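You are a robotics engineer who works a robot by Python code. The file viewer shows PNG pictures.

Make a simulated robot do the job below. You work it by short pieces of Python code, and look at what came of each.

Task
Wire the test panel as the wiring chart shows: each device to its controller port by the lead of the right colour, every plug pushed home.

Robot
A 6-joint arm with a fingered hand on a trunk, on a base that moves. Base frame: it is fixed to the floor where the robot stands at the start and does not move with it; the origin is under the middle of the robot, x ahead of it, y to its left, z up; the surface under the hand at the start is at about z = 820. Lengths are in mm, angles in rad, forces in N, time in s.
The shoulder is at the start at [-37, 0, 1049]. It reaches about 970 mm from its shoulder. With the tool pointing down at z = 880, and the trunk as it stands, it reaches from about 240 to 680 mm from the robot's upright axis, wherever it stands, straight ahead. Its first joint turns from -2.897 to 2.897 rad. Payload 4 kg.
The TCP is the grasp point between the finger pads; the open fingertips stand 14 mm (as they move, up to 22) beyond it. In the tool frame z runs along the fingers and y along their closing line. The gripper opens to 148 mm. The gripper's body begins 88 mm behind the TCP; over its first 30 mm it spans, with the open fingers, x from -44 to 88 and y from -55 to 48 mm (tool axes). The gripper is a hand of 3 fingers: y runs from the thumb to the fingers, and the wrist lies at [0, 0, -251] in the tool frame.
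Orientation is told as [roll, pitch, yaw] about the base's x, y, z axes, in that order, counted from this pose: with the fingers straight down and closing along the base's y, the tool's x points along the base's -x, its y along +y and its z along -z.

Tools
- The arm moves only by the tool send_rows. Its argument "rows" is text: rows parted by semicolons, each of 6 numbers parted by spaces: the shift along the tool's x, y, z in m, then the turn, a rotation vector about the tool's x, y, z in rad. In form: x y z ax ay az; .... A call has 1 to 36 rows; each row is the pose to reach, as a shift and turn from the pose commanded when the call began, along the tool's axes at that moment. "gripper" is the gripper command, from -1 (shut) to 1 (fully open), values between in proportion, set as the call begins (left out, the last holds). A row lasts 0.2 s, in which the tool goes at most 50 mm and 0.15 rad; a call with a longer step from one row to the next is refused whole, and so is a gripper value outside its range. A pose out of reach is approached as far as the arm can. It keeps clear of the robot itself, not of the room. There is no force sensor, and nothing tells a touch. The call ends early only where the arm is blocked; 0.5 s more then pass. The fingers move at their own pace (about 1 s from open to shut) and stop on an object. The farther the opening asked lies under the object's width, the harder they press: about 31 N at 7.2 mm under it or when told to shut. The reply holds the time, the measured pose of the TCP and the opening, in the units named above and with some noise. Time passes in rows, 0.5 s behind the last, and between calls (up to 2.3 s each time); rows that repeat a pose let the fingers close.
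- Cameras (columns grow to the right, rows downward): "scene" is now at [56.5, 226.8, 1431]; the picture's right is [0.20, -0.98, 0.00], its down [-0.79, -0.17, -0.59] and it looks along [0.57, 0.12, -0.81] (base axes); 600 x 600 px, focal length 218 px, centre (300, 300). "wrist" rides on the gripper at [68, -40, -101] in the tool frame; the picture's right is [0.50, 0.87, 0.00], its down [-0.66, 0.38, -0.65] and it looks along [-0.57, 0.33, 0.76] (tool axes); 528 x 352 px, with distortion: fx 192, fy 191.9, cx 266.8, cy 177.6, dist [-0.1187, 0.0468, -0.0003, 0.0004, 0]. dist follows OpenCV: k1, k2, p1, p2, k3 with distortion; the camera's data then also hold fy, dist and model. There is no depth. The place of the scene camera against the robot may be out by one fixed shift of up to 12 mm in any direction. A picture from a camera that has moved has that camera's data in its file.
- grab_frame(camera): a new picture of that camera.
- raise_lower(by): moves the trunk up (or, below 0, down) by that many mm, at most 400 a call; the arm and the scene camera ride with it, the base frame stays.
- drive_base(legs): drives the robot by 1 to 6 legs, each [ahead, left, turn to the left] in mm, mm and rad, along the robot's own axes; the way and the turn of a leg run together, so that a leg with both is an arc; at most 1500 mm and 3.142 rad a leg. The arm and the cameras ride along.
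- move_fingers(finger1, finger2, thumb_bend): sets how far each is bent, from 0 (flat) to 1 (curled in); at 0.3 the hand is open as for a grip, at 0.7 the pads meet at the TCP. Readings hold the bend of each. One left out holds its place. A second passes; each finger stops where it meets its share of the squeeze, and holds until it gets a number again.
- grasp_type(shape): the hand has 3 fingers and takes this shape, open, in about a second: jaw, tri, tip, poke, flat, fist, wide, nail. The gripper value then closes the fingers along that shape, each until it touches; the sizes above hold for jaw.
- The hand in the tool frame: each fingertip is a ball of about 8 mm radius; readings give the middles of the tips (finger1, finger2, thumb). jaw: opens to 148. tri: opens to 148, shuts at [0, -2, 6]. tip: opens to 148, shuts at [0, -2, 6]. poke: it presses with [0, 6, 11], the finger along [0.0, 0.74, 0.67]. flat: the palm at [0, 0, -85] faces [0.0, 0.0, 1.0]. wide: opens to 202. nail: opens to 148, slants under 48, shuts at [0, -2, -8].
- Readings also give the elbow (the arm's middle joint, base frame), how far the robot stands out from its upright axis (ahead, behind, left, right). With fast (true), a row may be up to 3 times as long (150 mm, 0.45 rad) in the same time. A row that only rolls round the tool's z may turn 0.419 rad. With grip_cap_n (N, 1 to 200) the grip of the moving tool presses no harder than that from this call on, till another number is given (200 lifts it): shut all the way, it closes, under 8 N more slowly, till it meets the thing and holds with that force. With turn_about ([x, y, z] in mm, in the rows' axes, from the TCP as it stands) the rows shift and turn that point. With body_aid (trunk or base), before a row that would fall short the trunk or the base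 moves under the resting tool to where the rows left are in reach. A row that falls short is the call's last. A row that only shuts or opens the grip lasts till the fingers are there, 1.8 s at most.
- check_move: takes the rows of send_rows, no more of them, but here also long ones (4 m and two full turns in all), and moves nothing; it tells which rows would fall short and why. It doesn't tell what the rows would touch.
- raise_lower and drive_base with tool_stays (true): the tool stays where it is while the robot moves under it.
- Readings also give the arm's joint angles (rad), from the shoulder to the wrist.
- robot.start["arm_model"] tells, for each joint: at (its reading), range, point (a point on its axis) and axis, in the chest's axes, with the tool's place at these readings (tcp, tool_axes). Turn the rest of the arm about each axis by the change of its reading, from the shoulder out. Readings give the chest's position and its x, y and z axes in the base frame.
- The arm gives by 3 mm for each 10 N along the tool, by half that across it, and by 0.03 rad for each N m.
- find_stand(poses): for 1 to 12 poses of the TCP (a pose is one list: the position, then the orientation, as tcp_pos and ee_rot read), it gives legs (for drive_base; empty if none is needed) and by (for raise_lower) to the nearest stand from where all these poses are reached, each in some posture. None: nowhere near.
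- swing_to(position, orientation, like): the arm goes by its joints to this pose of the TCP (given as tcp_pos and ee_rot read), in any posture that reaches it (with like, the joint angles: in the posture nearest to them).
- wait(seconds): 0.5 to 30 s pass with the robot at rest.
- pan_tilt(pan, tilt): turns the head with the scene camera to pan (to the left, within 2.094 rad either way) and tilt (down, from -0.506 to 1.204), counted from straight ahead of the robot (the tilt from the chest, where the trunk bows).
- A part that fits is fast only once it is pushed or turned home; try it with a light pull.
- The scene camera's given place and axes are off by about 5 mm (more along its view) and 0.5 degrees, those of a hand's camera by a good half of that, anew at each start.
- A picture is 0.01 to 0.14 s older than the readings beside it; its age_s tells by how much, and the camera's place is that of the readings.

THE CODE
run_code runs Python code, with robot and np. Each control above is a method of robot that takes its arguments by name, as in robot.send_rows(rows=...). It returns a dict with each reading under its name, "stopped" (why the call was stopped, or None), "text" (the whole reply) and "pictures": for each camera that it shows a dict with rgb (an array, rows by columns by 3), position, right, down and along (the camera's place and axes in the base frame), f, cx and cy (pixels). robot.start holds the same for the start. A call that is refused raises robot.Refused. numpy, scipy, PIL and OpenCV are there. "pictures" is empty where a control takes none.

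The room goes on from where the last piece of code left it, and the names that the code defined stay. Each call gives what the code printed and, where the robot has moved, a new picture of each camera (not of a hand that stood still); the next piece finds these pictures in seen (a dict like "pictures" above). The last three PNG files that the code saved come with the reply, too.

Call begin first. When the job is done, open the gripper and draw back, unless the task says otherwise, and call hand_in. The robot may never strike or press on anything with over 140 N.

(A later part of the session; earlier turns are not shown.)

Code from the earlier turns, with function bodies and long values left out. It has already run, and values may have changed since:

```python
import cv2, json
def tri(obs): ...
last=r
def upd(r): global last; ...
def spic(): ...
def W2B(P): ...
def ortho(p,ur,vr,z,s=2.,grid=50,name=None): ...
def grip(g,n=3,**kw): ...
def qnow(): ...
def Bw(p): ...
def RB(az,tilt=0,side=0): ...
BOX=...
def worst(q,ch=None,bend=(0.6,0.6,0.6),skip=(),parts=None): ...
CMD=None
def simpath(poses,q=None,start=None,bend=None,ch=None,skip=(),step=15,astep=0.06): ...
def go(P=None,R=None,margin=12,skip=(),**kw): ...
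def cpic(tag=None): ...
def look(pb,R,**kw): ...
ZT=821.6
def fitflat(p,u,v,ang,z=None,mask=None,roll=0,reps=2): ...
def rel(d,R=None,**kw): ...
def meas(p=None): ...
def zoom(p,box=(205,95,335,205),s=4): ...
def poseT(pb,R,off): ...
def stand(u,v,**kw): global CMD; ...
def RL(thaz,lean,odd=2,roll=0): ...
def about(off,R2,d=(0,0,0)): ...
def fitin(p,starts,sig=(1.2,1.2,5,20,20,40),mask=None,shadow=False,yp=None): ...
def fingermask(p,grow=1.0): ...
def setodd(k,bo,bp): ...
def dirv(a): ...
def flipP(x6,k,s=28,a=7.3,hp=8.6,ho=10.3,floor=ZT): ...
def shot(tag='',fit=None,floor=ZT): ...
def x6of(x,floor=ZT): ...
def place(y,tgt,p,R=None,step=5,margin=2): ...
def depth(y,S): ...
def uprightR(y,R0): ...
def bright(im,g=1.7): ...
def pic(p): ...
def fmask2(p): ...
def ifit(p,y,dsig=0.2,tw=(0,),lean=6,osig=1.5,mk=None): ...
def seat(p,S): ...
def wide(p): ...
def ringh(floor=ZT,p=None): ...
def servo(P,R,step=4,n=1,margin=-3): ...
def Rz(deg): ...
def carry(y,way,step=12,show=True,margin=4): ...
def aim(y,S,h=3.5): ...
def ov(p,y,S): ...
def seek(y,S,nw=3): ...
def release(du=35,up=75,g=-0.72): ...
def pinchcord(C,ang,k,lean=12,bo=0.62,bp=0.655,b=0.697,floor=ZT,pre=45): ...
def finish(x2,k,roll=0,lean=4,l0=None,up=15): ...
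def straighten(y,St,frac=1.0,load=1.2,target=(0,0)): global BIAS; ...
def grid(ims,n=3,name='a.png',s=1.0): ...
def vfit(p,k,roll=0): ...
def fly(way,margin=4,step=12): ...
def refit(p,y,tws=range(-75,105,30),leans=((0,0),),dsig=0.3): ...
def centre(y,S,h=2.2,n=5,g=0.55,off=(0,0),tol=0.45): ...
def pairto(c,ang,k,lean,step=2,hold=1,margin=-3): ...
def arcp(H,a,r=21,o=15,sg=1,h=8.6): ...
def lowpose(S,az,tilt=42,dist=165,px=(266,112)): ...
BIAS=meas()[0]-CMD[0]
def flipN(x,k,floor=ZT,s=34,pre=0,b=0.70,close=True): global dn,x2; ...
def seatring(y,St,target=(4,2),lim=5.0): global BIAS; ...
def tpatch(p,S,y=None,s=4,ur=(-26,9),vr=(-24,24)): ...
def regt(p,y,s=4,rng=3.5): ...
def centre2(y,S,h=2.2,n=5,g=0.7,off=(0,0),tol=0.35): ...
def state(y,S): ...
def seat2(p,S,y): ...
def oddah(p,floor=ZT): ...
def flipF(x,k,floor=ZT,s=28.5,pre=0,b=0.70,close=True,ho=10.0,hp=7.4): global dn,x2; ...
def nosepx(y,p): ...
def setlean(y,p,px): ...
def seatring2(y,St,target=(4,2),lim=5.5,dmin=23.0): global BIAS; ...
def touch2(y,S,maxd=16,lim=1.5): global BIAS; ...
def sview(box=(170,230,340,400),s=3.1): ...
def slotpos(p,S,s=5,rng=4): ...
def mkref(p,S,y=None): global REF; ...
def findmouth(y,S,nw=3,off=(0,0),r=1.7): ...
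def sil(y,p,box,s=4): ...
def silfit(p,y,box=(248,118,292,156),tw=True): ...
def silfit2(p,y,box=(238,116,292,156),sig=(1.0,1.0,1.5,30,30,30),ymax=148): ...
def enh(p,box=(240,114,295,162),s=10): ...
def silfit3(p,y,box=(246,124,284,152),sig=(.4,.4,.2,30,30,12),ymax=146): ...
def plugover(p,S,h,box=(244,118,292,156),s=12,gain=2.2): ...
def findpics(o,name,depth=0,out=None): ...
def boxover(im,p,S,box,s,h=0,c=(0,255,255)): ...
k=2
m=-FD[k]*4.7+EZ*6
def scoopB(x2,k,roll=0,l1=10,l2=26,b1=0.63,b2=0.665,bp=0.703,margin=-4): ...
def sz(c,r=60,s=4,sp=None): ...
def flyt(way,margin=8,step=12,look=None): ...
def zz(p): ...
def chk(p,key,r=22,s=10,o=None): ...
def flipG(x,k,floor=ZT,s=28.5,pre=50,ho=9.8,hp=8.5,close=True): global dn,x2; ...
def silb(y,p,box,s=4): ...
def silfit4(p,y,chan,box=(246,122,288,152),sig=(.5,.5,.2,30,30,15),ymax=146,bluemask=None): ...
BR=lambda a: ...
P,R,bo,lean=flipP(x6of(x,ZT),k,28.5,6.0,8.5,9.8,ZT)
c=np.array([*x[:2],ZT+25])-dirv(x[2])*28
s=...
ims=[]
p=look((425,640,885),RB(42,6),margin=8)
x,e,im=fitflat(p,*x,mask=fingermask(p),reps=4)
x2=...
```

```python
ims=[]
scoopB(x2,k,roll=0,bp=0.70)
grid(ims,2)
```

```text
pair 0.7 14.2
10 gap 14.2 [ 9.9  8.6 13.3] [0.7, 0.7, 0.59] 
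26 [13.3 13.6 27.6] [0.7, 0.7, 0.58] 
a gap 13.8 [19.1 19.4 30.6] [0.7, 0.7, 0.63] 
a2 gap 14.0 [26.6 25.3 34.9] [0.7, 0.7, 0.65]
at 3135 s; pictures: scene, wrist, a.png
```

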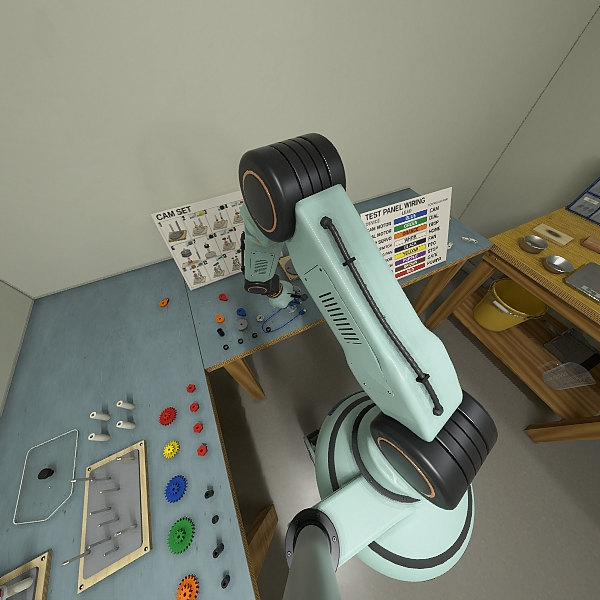

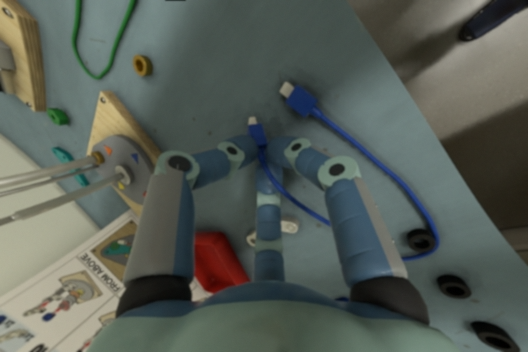

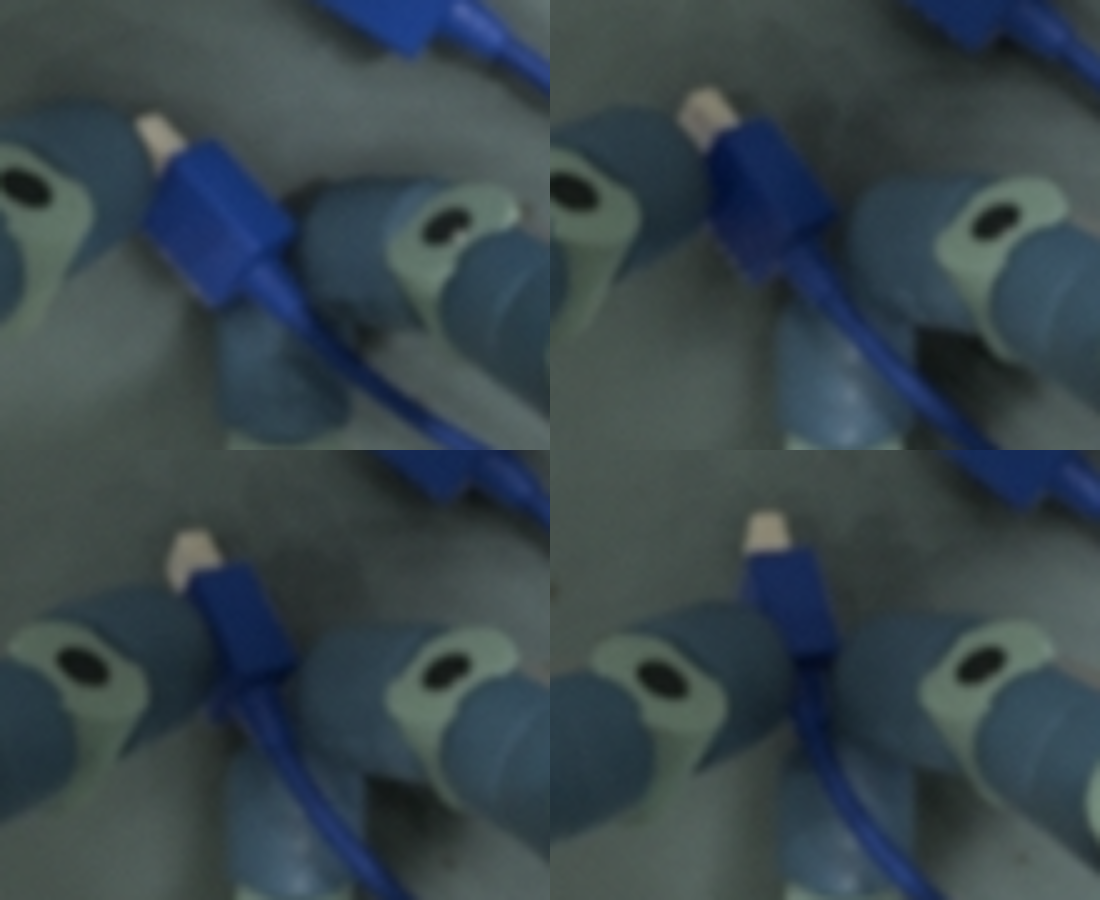

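```python
ims=[]
rel([0,0,6],step=2,show=False); shot('up'); setodd(k,0.68,None); shot('68')
y,p=finish(x2,k,roll=0,lean=0,up=10)
grid(ims,3)
```

```text
up [30.7 31.2 38.2] [0.69, 0.7, 0.66] 
68 [30.4 30.4 36.6] [0.7, 0.7, 0.68] 
c [30.6 30.6 36.6] [0.68, 0.69, 0.69] 
held [55.5 55.4 55.7] [0.69, 0.69, 0.69] 
(np.float64(4.9), [0.6, -1.4, 28.2, -3.3, -16.9, -10.2])
(np.float64(4.9), [0.5, -1.4, 28.9, -4.0, -16.2, -9.3])
(np.float64(6.6), [2.4, 1.2, 28.2, -6.5, -10.7, 13.2])
(np.float64(10.1), [0.7, -1.9, 30.0, -5.7, -10.2, 38.4])
(array([414. , 617. , 842.2]), 'lean u,v', array([  7.5, -15.5]), 'yaw', np.float64(25.1))
at 3143 s; pictures: scene, wrist, a.png
```

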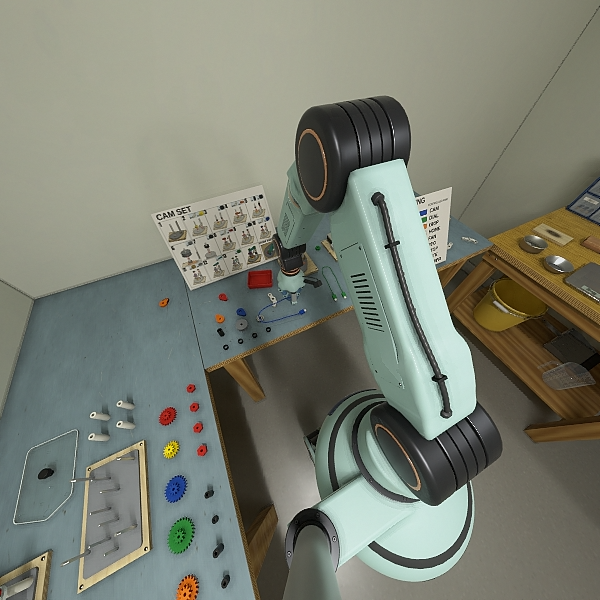

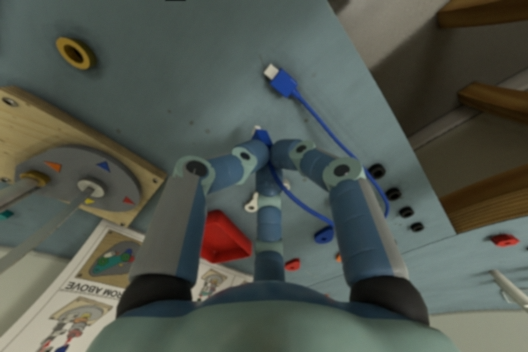

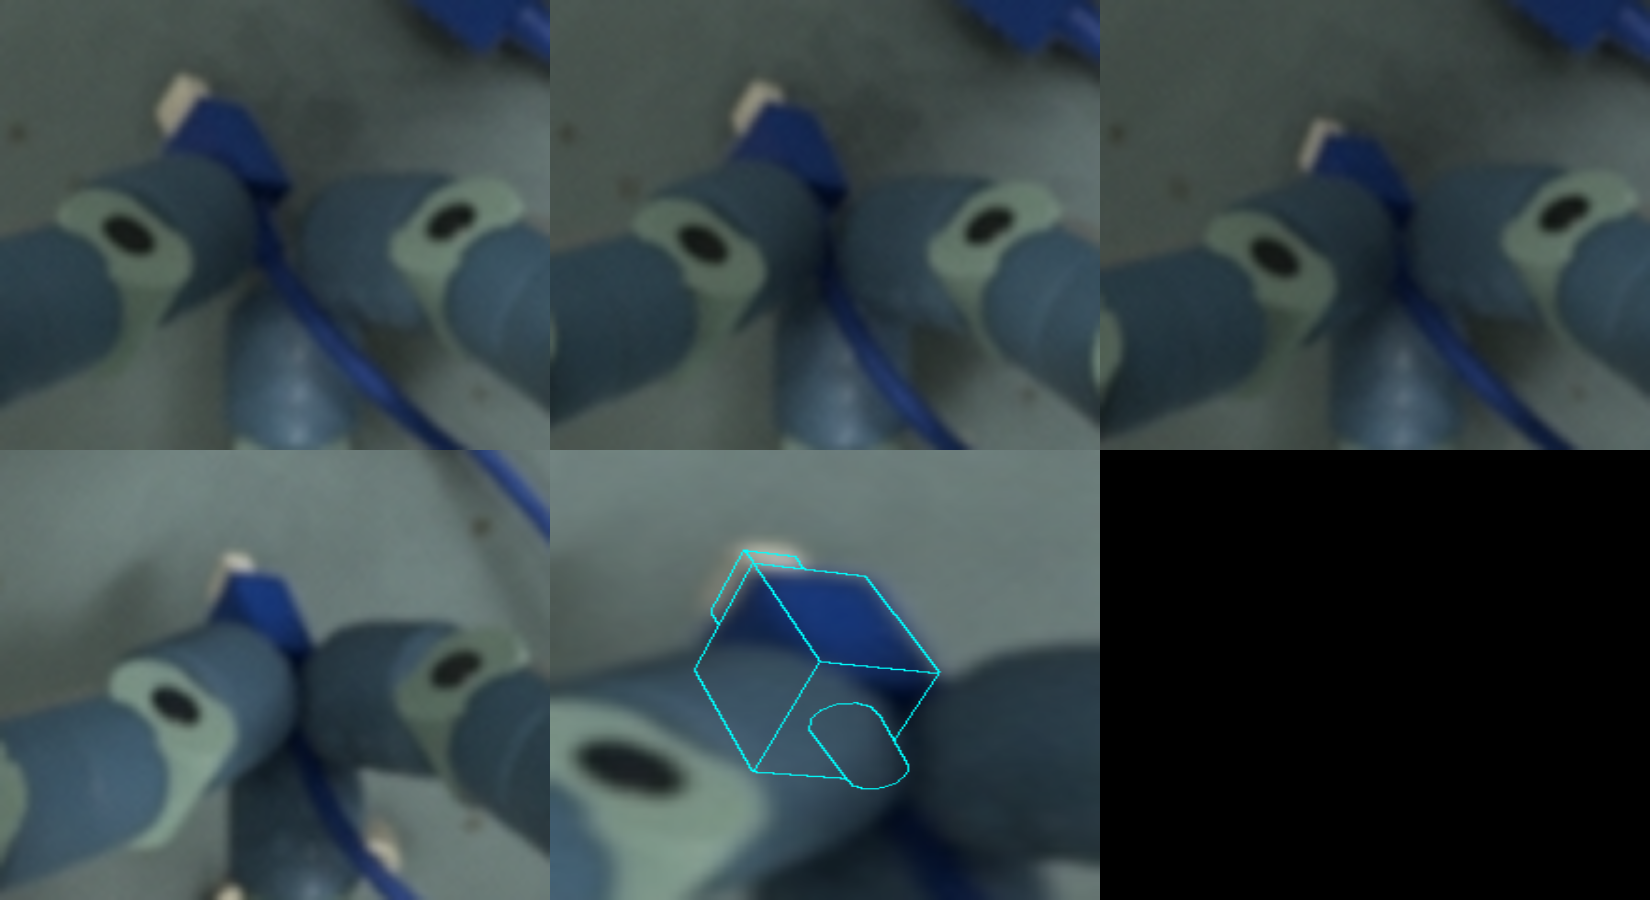

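```python
ims=[]
St=np.array([411,628,ZT])
p=place(y,St+[0,0,8],p,uprightR(y,CMD[1])); y,im=ifit(p,y,dsig=0.5); ov(p,y,St); w0=p
y=touch2(y,St); p=cpic(); y,im=ifit(p,y); ov(p,y,St)
y,p=seatring(y,St,target=(4,6),lim=6.0); ov(p,y,St)
grid(ims,4,s=0.9)
```

```text
fit [  0.2  -2.   28.3  -1.5 -15.8  -0.9] 3.9 [409.7 629.  829.4] lean u,v [-2.1  0.7] yaw 16.0
touch [(np.float64(6.8), np.float64(0.2)), (np.float64(5.1), np.float64(-0.1)), (np.float64(3.5), np.float64(-0.4)), (np.float64(2.3), np.float64(-0.2)), (np.float64(0.4), np.float64(-0.6)), (np.float64(-0.6), np.float64(-0.3)), (np.float64(-1.6), np.float64(0.1)), (np.float64(-2.5), np.float64(0.7)), (np.float64(-2.8), np.float64(1.7))] d 26.0
fit [  0.4  -2.8  26.1   2.6 -19.8  -0.2] 4.5 [407.3 625.  827.4] lean u,v [-4.9 -4.2] yaw 15.9
fit [  0.7  -3.5  26.2   1.7 -18.1   1.7] 4.8 [412.  628.  826.6] lean u,v [0.6 1.9] yaw 14.2
fit [ 0.9 -3.2 26.2 -0.3 -0.1 29.5] 6.5 [415.9 622.9 819.5] lean u,v [ 5.9 -4.7] yaw -12.7
[(np.float64(-2.4), np.float64(0.2)), (np.float64(-2.3), np.float64(1.5)), (np.float64(-2.5), np.float64(2.7)), (np.float64(-3.5), np.float64(2.9))]
fit [ 1.7 -2.9 24.3  0.  -1.9 31.9] 7.2 [415.4 621.6 826.6] lean u,v [ 6.  -6.5] yaw -14.9
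at 3162 s; pictures: scene, wrist, a.png
```

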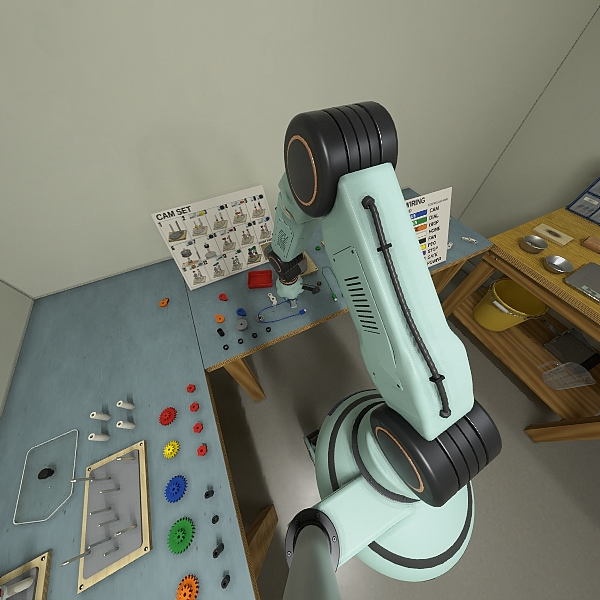

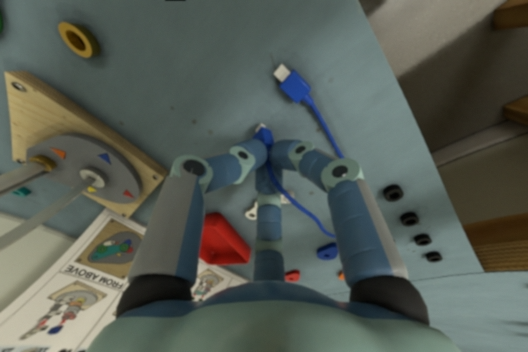

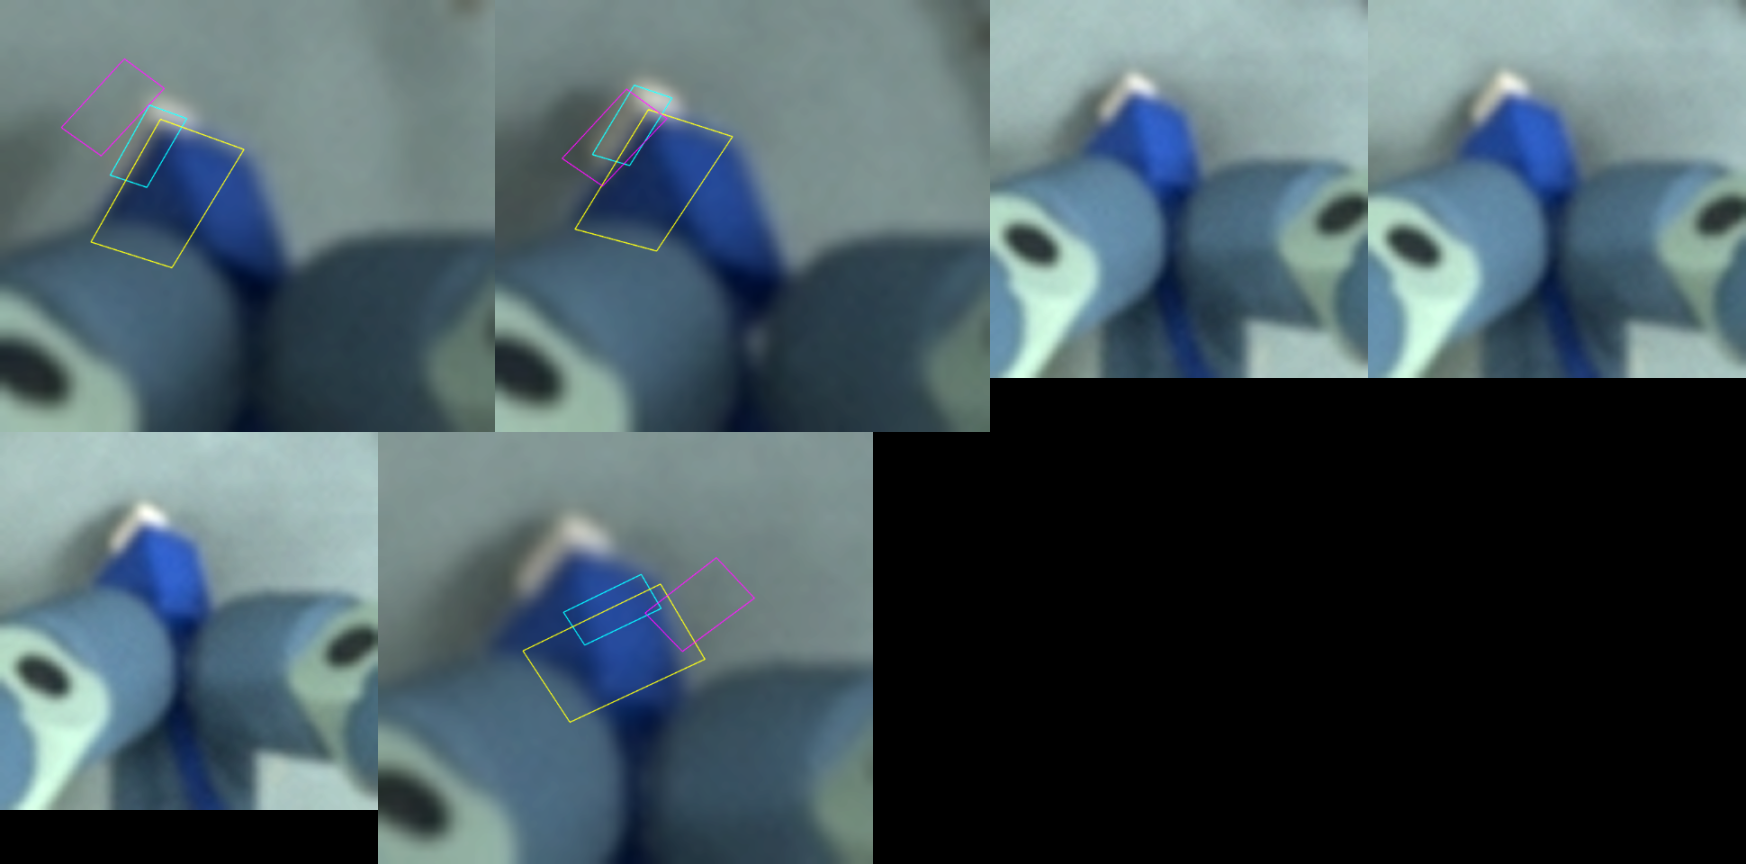

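```python
ims=[]
y=refit(p,[0.5,-2.5,25.5,5,-16,8],tws=(-15,0,15),leans=((0,0),),dsig=0.5)
def seatring3(y,St,target=(4,4),pre=3.0,lim=5.5,n=4):
    global BIAS
    p=place(y,St+[0,0,4],cpic(),uprightR(y,CMD[1])); y,im=ifit(p,y)
    BIAS=meas()[0]-CMD[0]; log=[]
    for i in range(12):
        rel([0,0,-1.4],hold=1,show=False); nn,er,p=depth(y,St); log.append((round(float(nn[2]),1),round(float(er[2]),1)))
        if er[2]>pre: break
    print(log); y=y.copy(); y[2]+=nn[2]+0.25*er[2]; y,im=ifit(p,y); pic(p)
    y2=y.copy(); y2[3:5]=target; R2=uprightR(y2,CMD[1])
    go(*about(np.array([y[0],y[1],6.]),R2),astep=0.04,step=3,hold=2,show=False,margin=-3,skip=('table',)); nn,er,p=depth(y2,St); pic(p); log=[(round(float(nn[2]),1),round(float(er[2]),1))]
    for i in range(n):
        if er[2]>lim: break
        rel([0,0,-1.3],hold=1,show=False); nn,er,p=depth(y2,St); log.append((round(float(nn[2]),1),round(float(er[2]),1)))
    print(log); pic(p); y2[2]+=nn[2]+0.25*er[2]
    rel([0,0,er[2]+7],step=3,hold=2,show=False); p=cpic()
    ya,e,im,al=fitin(p,[y2*f+y*(1-f) for f in (0,0.33,0.66,1)],mask=fmask2(p),sig=(1.5,1.5,1,12,12,15)); print(al[:3]); ov(p,ya,St); return ya,p
y,p=seatring3(y,St,target=(-2,4))
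grid(ims,4,s=0.9)
```

```text
(np.float64(4.8), [0.2, -2.6, 25.6, 6.4, -13.7, 0.5])
(np.float64(4.8), [0.1, -2.7, 25.7, 6.5, -13.4, 0.8])
(np.float64(4.8), [0.2, -2.9, 25.7, 6.2, -13.0, 0.9])
(array([415.2, 614.6, 827. ]), 'lean u,v', array([  3.1, -19.3]), 'yaw', np.float64(15.0))
fit [  0.8  -2.8  25.7   5.3 -13.4   4. ] 4.3 [409.8 631.  825.6] lean u,v [1.1 0.8] yaw 11.8
[(3.4, 0.3), (1.5, -0.1), (-0.4, -0.7), (-1.5, -0.4), (-2.0, 0.5), (-2.0, 1.9), (-2.5, 2.8), (-3.0, 3.7)]
fit [  0.9  -2.7  23.6   4.7 -11.1   2.4] 3.9 [410.5 630.5 821. ] lean u,v [1.1 3. ] yaw 13.3
[(-0.4, 4.2), (-1.0, 4.8), (-1.0, 6.2)]
[(np.float64(4.3), [1.2, -3.5, 24.1, -2.5, -5.1, 0.3]), (np.float64(4.3), [1.1, -3.1, 23.7, -2.1, -6.8, 2.5]), (np.float64(4.3), [1.2, -3.1, 23.8, -2.2, -6.4, 0.4])]
at 3173 s; pictures: scene, wrist, a.png
```

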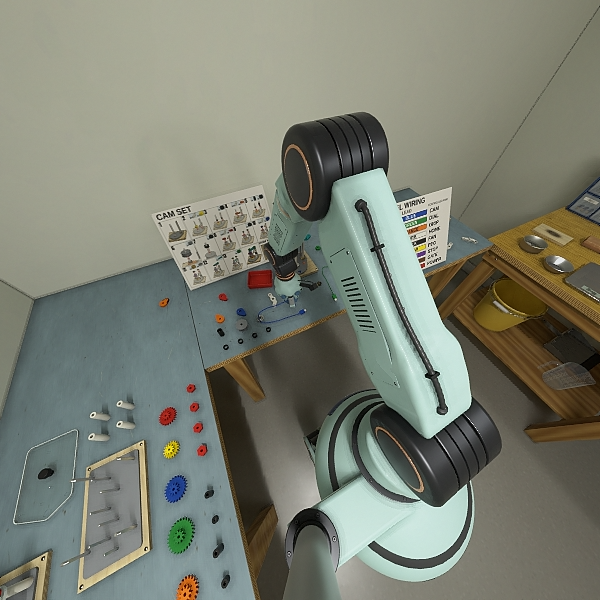

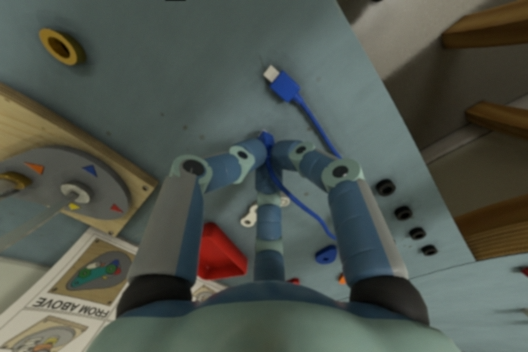

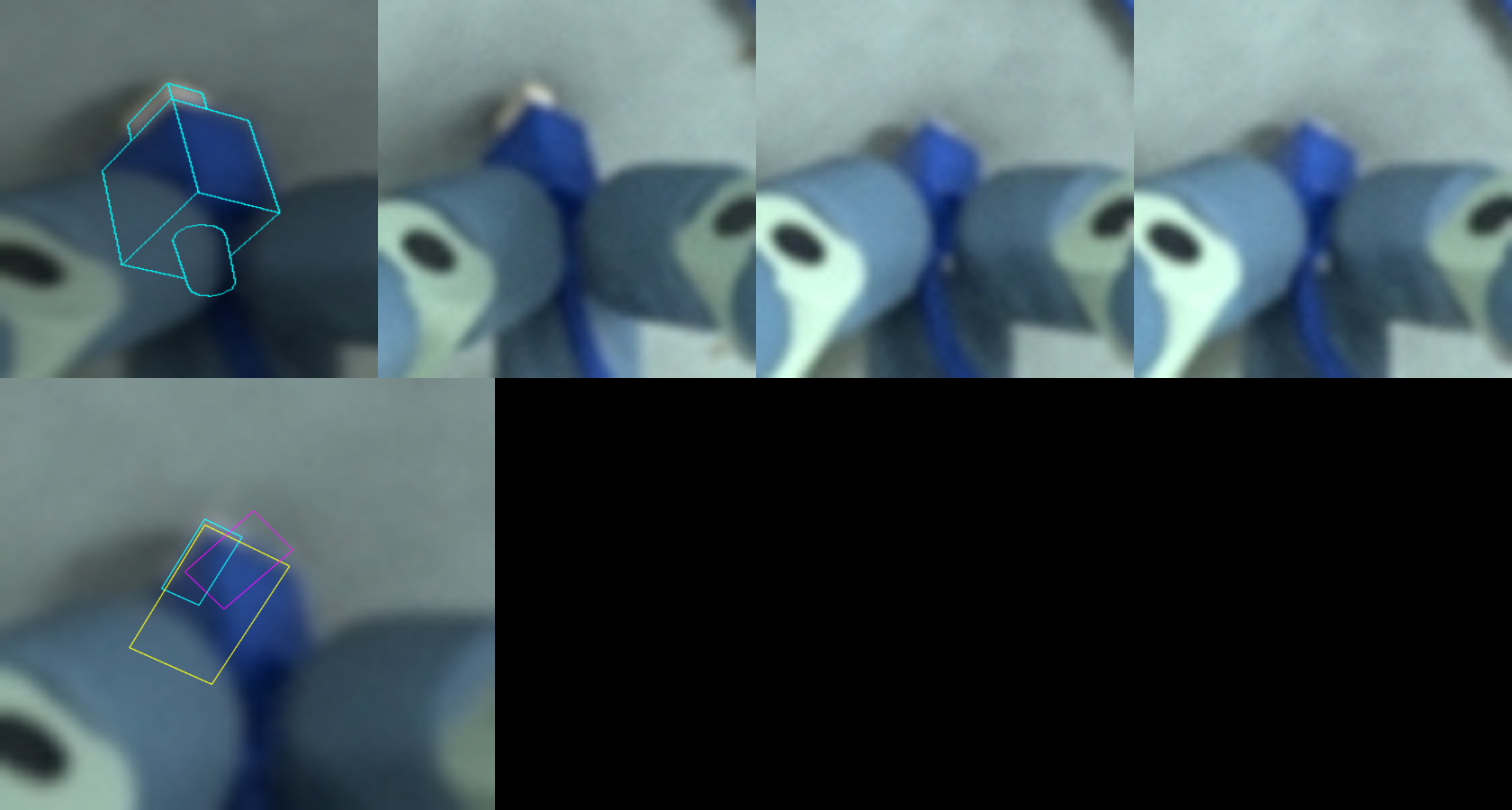

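```python
ims=[]
def gaps():
    T=np.array(last['fingertips']); return np.round([np.linalg.norm(T[i]-T[j]) for i,j in ((0,1),(1,2),(2,0))],1), last['bend']
print(gaps()); grip(-1,3,grip_cap_n=200); print(gaps()); p=cpic(); y,im=ifit(p,y); ov(p,y,St)
p=flyt([((410,650,900),42,0)],step=6); print(gaps()); y,im=ifit(p,y); ov(p,y,St)
grid(ims,3)
```

```text
(array([14.5, 15.9, 18.9]), [0.69, 0.7, 0.69])
(array([13.1, 13.4, 13.9]), [0.69, 0.71, 0.69])
fit [ 1.4 -3.4 24.1 -5.1 -8.2  0.7] 3.9 [413.4 623.1 827. ] lean u,v [  6.1 -10.9] yaw 15.8
(array([13.1, 13.4, 13.9]), [0.69, 0.71, 0.69])
fit [ 0.9 -3.6 24.1 -4.2 -5.7 -5.1] 5.1 [413.7 643.5 868.5] lean u,v [ 5.4 -5.1] yaw 17.4
at 3177 s; pictures: scene, wrist, a.png
```

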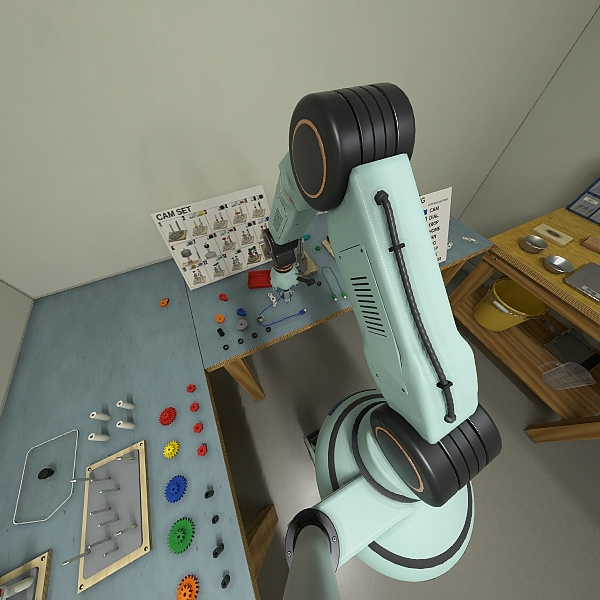

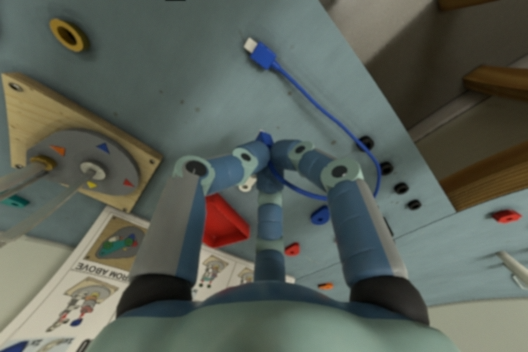

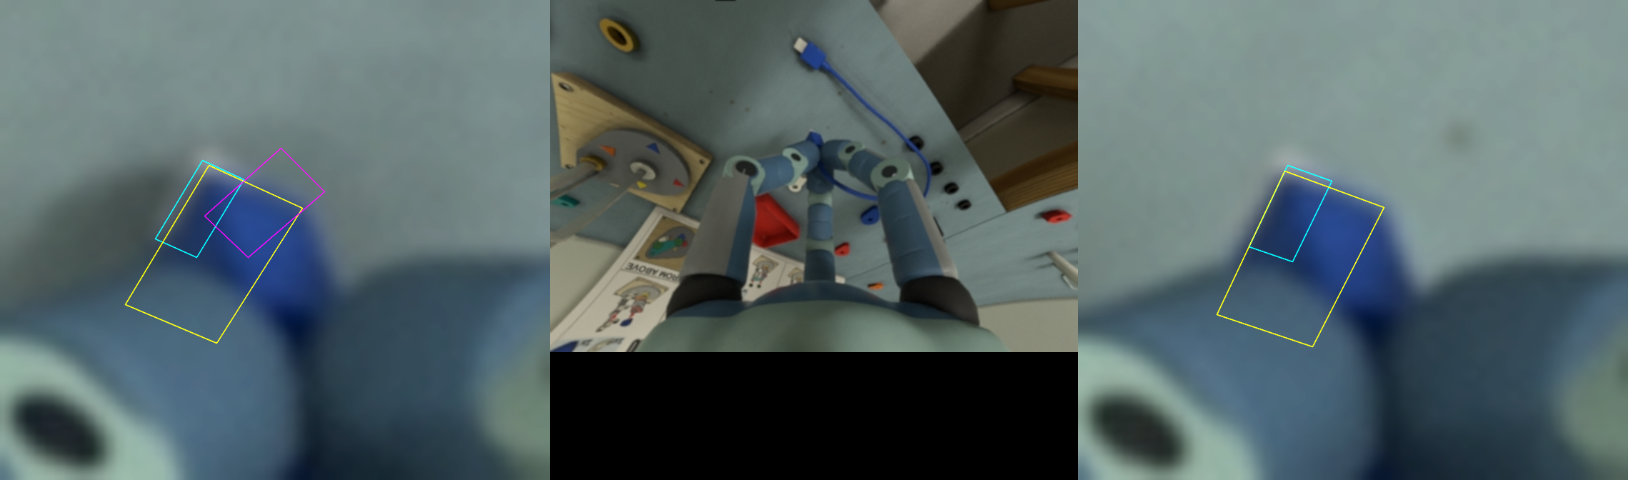

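```python
ims=[]
p=flyt([((405,655,980),40,0),((392,640,1060),36,0),((385,620,1140),32,0),((390,605,1240),28,0)],step=9,look=(380,680,850))
grid(ims,4,s=0.9)
```

```text
at 3188 s; pictures: scene, wrist, a.png
```

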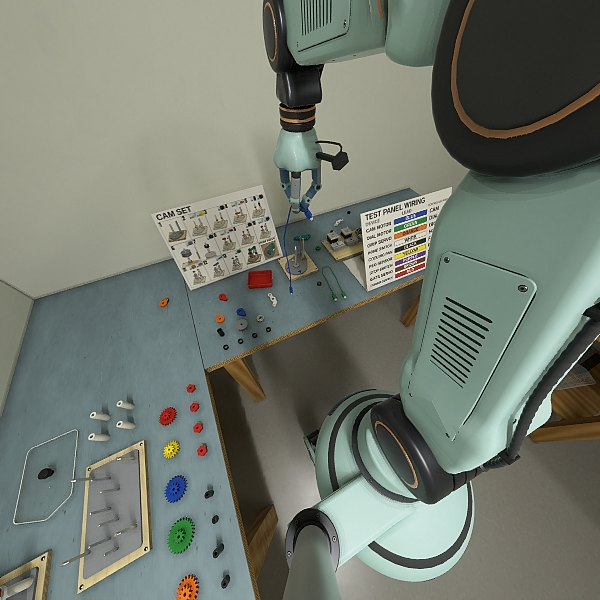

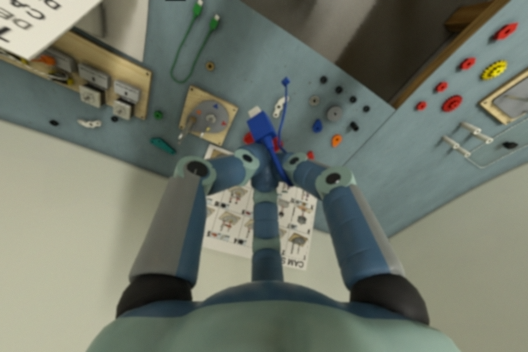

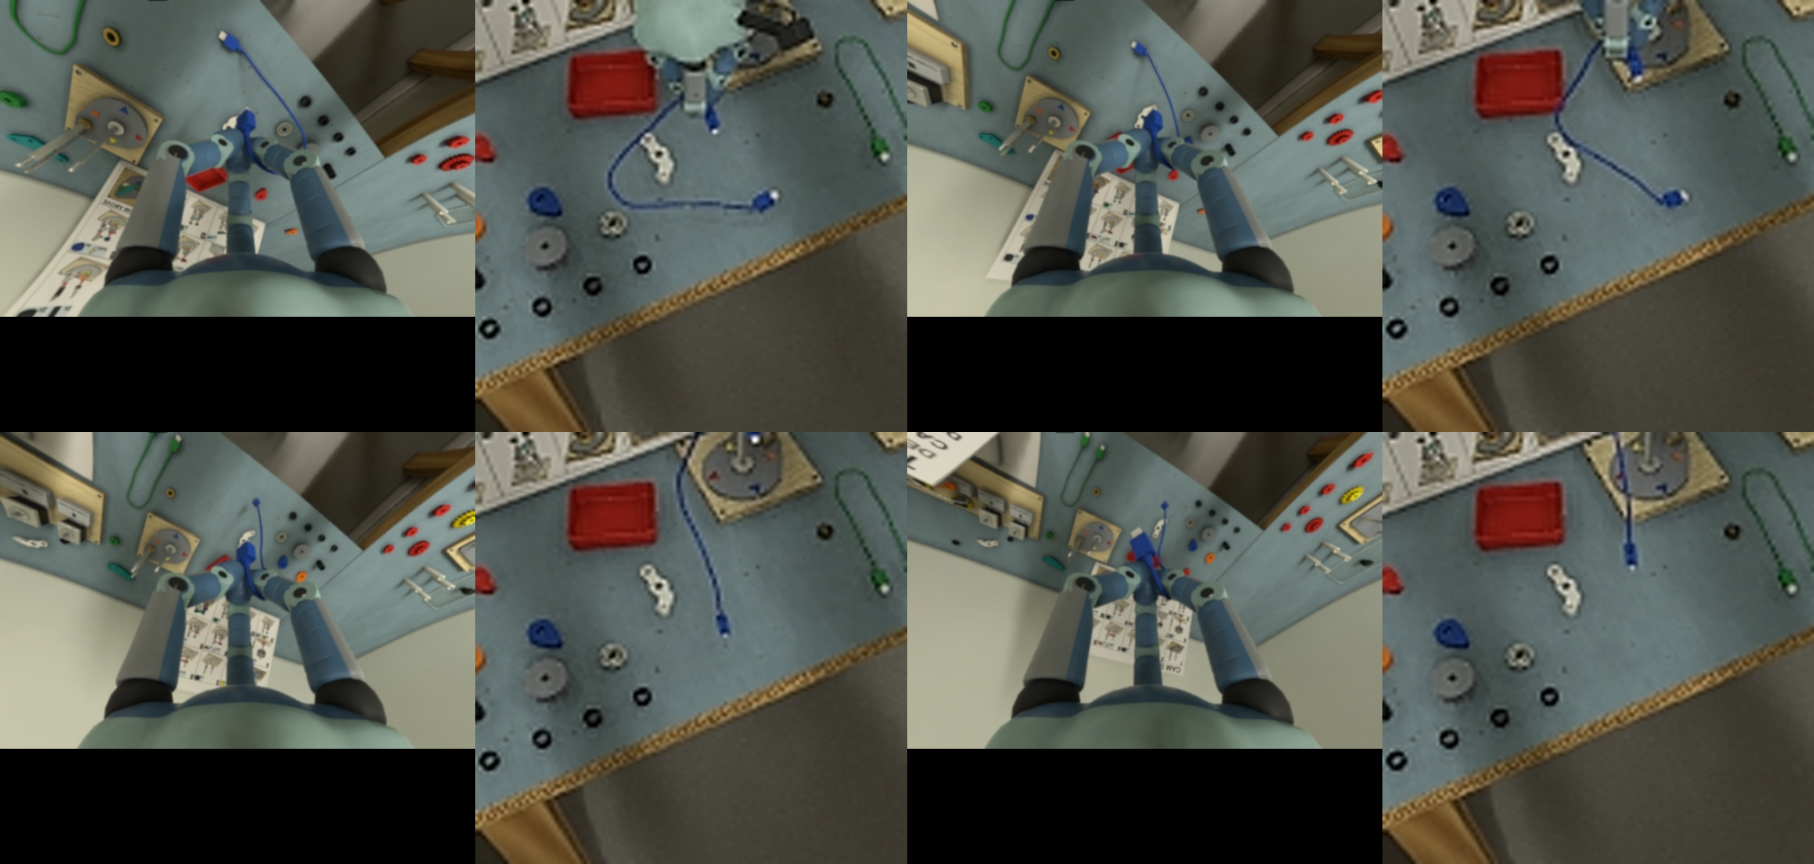

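```python
ims=[]
p=cpic(); sp2=spic(); print(gaps(), np.round(last['fingertips'],1))
ims=[bright(zoom(p,(205,85,335,215),6),1.5), zoom(sp2,(265,170,335,240),11)]
grid(ims,2)
```

```text
(array([ 8.5,  5.4, 12.9]), [0.73, 0.73, 0.69]) [[-2.3  6.3  3.6]
 [-3.3 -2.1  2.8]
 [-0.8 -6.5  4.6]]
at 3188 s; pictures: a.png
```

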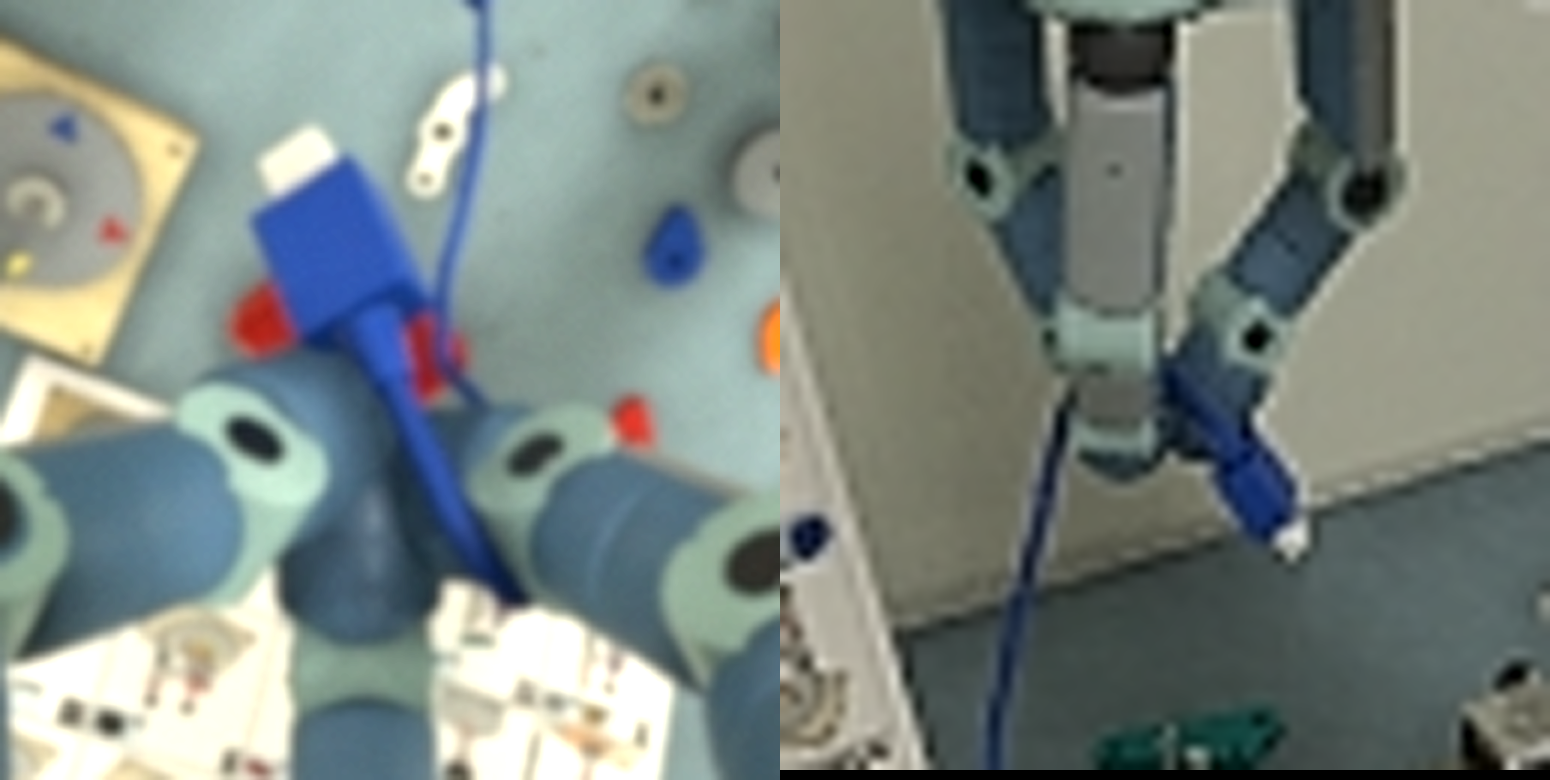

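```python
X,r=tri([(p,286,81),(sp2,291,290)]); X=W2B(X); ring=np.array([390,605,1240.]); off=X-ring; print(X,r,off)
tg=np.array([378,540,ZT+17])-off; print(tg)
ims=[]
p=flyt([(tg+[0,-12,38],28,0),(tg+[0,25,12],28,0),(tg+[2,65,-22],28,0)],step=6,look=(380,600,850))
grid(ims,4,s=0.9)
```

```text
[384.1 637.5 983.9] [[-0.1, -0.4], [-0.2, -0.1]] [  -5.9   32.5 -256.1]
[ 383.9  507.5 1094.7]
at 3199 s; pictures: scene, wrist, a.png
```

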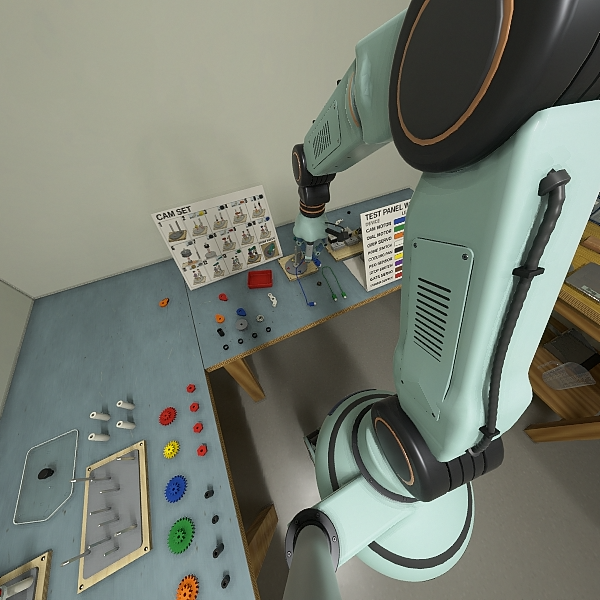

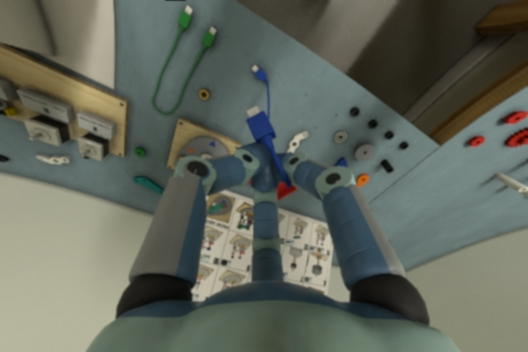

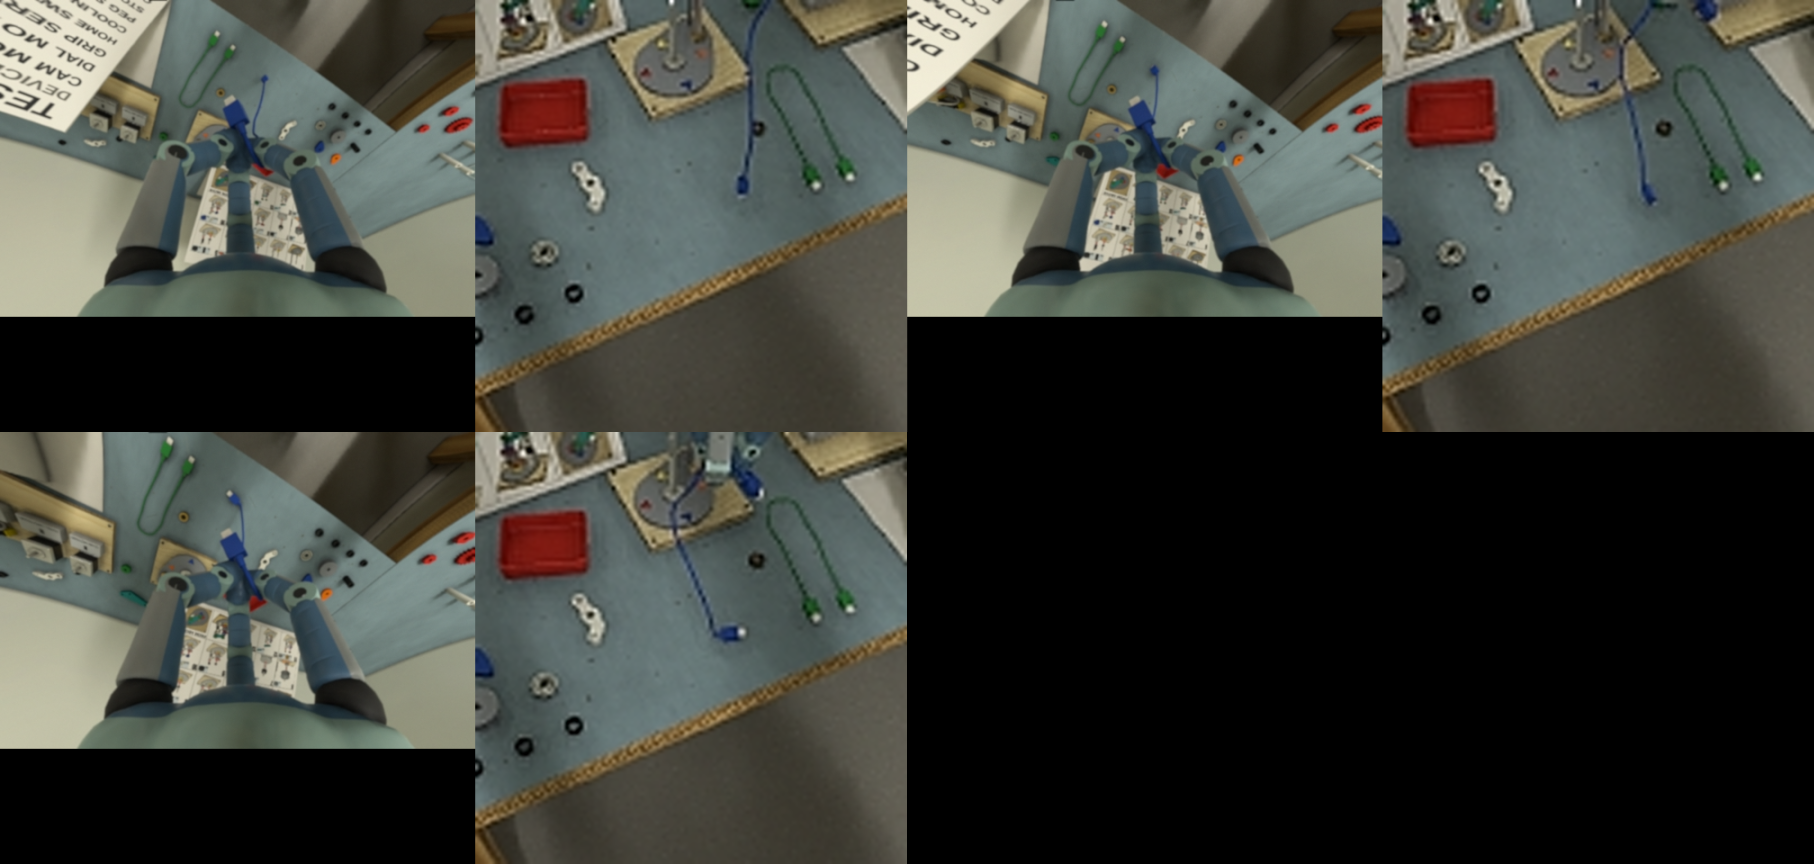

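```python
ims=[]
p=flyt([((395,590,1005),30,0),((408,578,935),34,0),((420,562,875),38,0)],step=6,look=(380,600,850))
grid(ims,4,s=0.9)
```

```text
at 3208 s; pictures: scene, wrist, a.png
```

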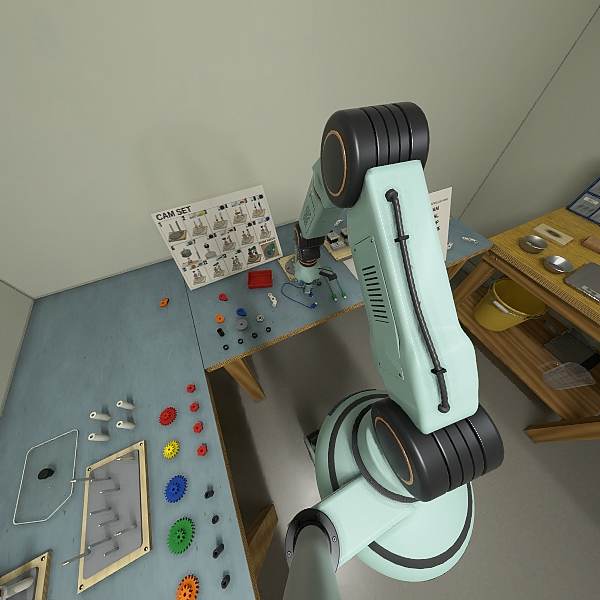

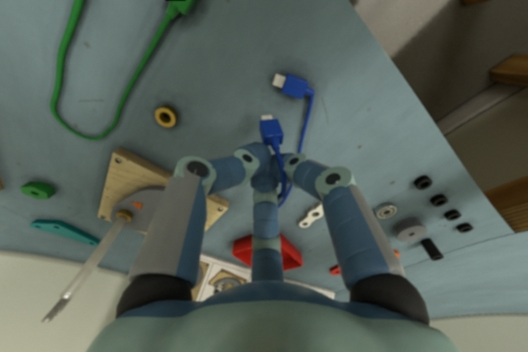

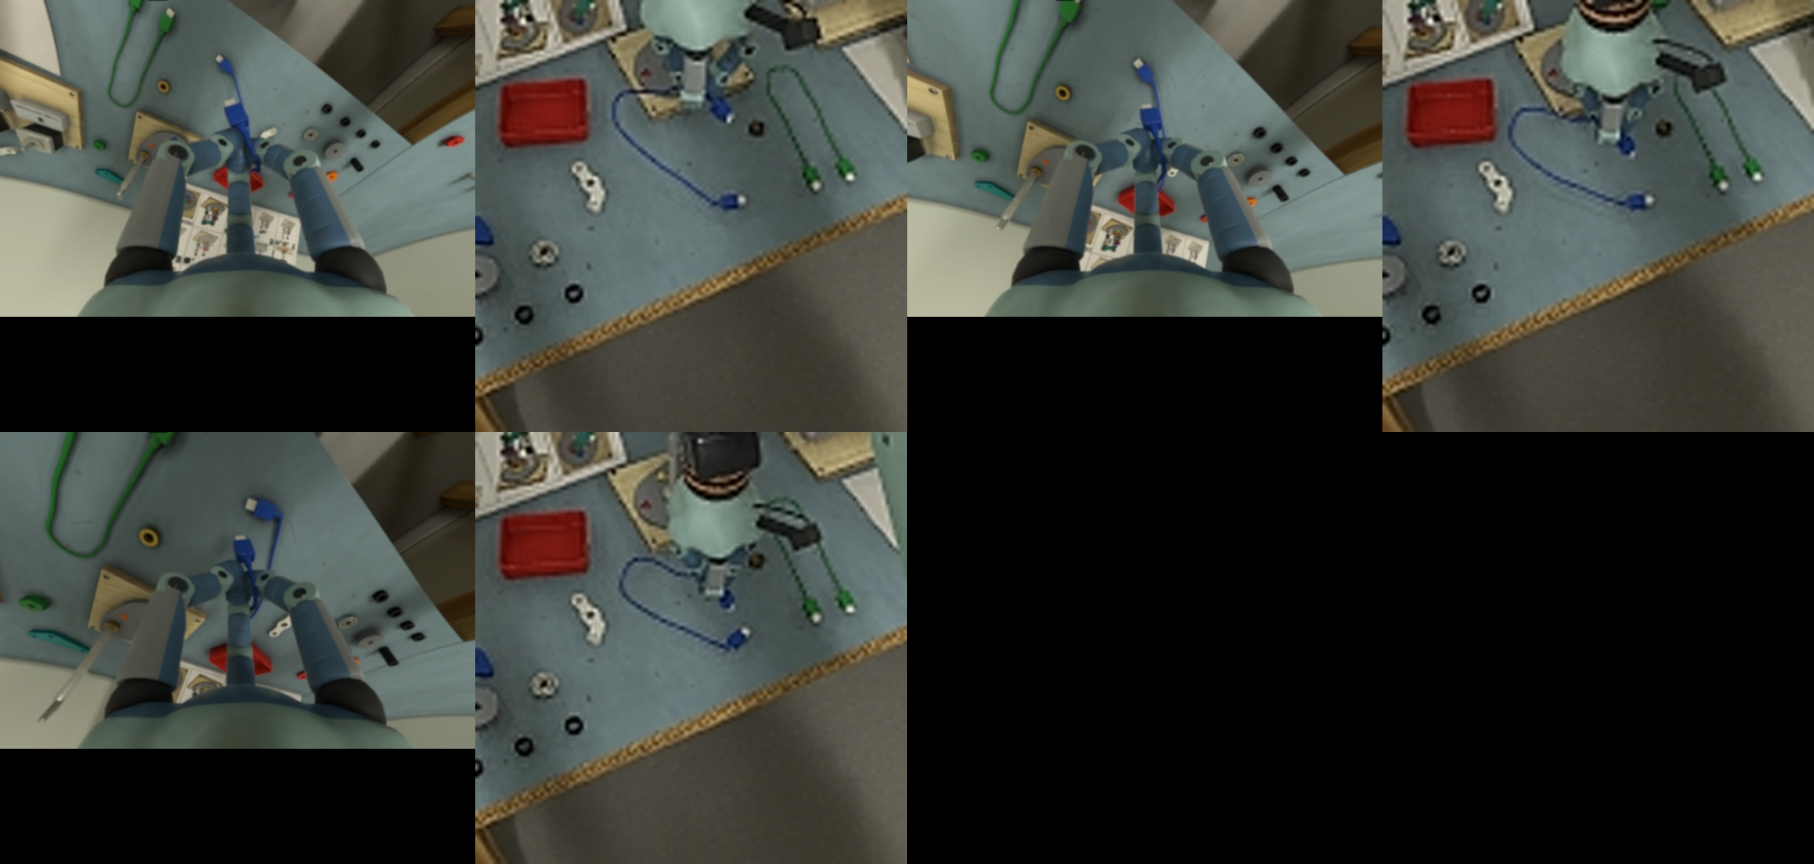

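```python
ims=[]
p=flyt([((422,548,860),40,0),((428,553,836),40,0)],step=4,margin=2)
for g in (-0.9,-0.78,-0.6):
    grip(g,3,grip_cap_n=200); ims.append(cpic()['rgb'].copy())
go(CMD[0]+[0,0,45],step=8,show=False,margin=0); p=look((440,580,900),RB(20,5),margin=8)
ims.append(ortho(p,(330,540),(470,730),ZT+3,s=2.2,grid=50))
grid(ims,3)
```

```text
at 3217 s; pictures: scene, wrist, a.png
```

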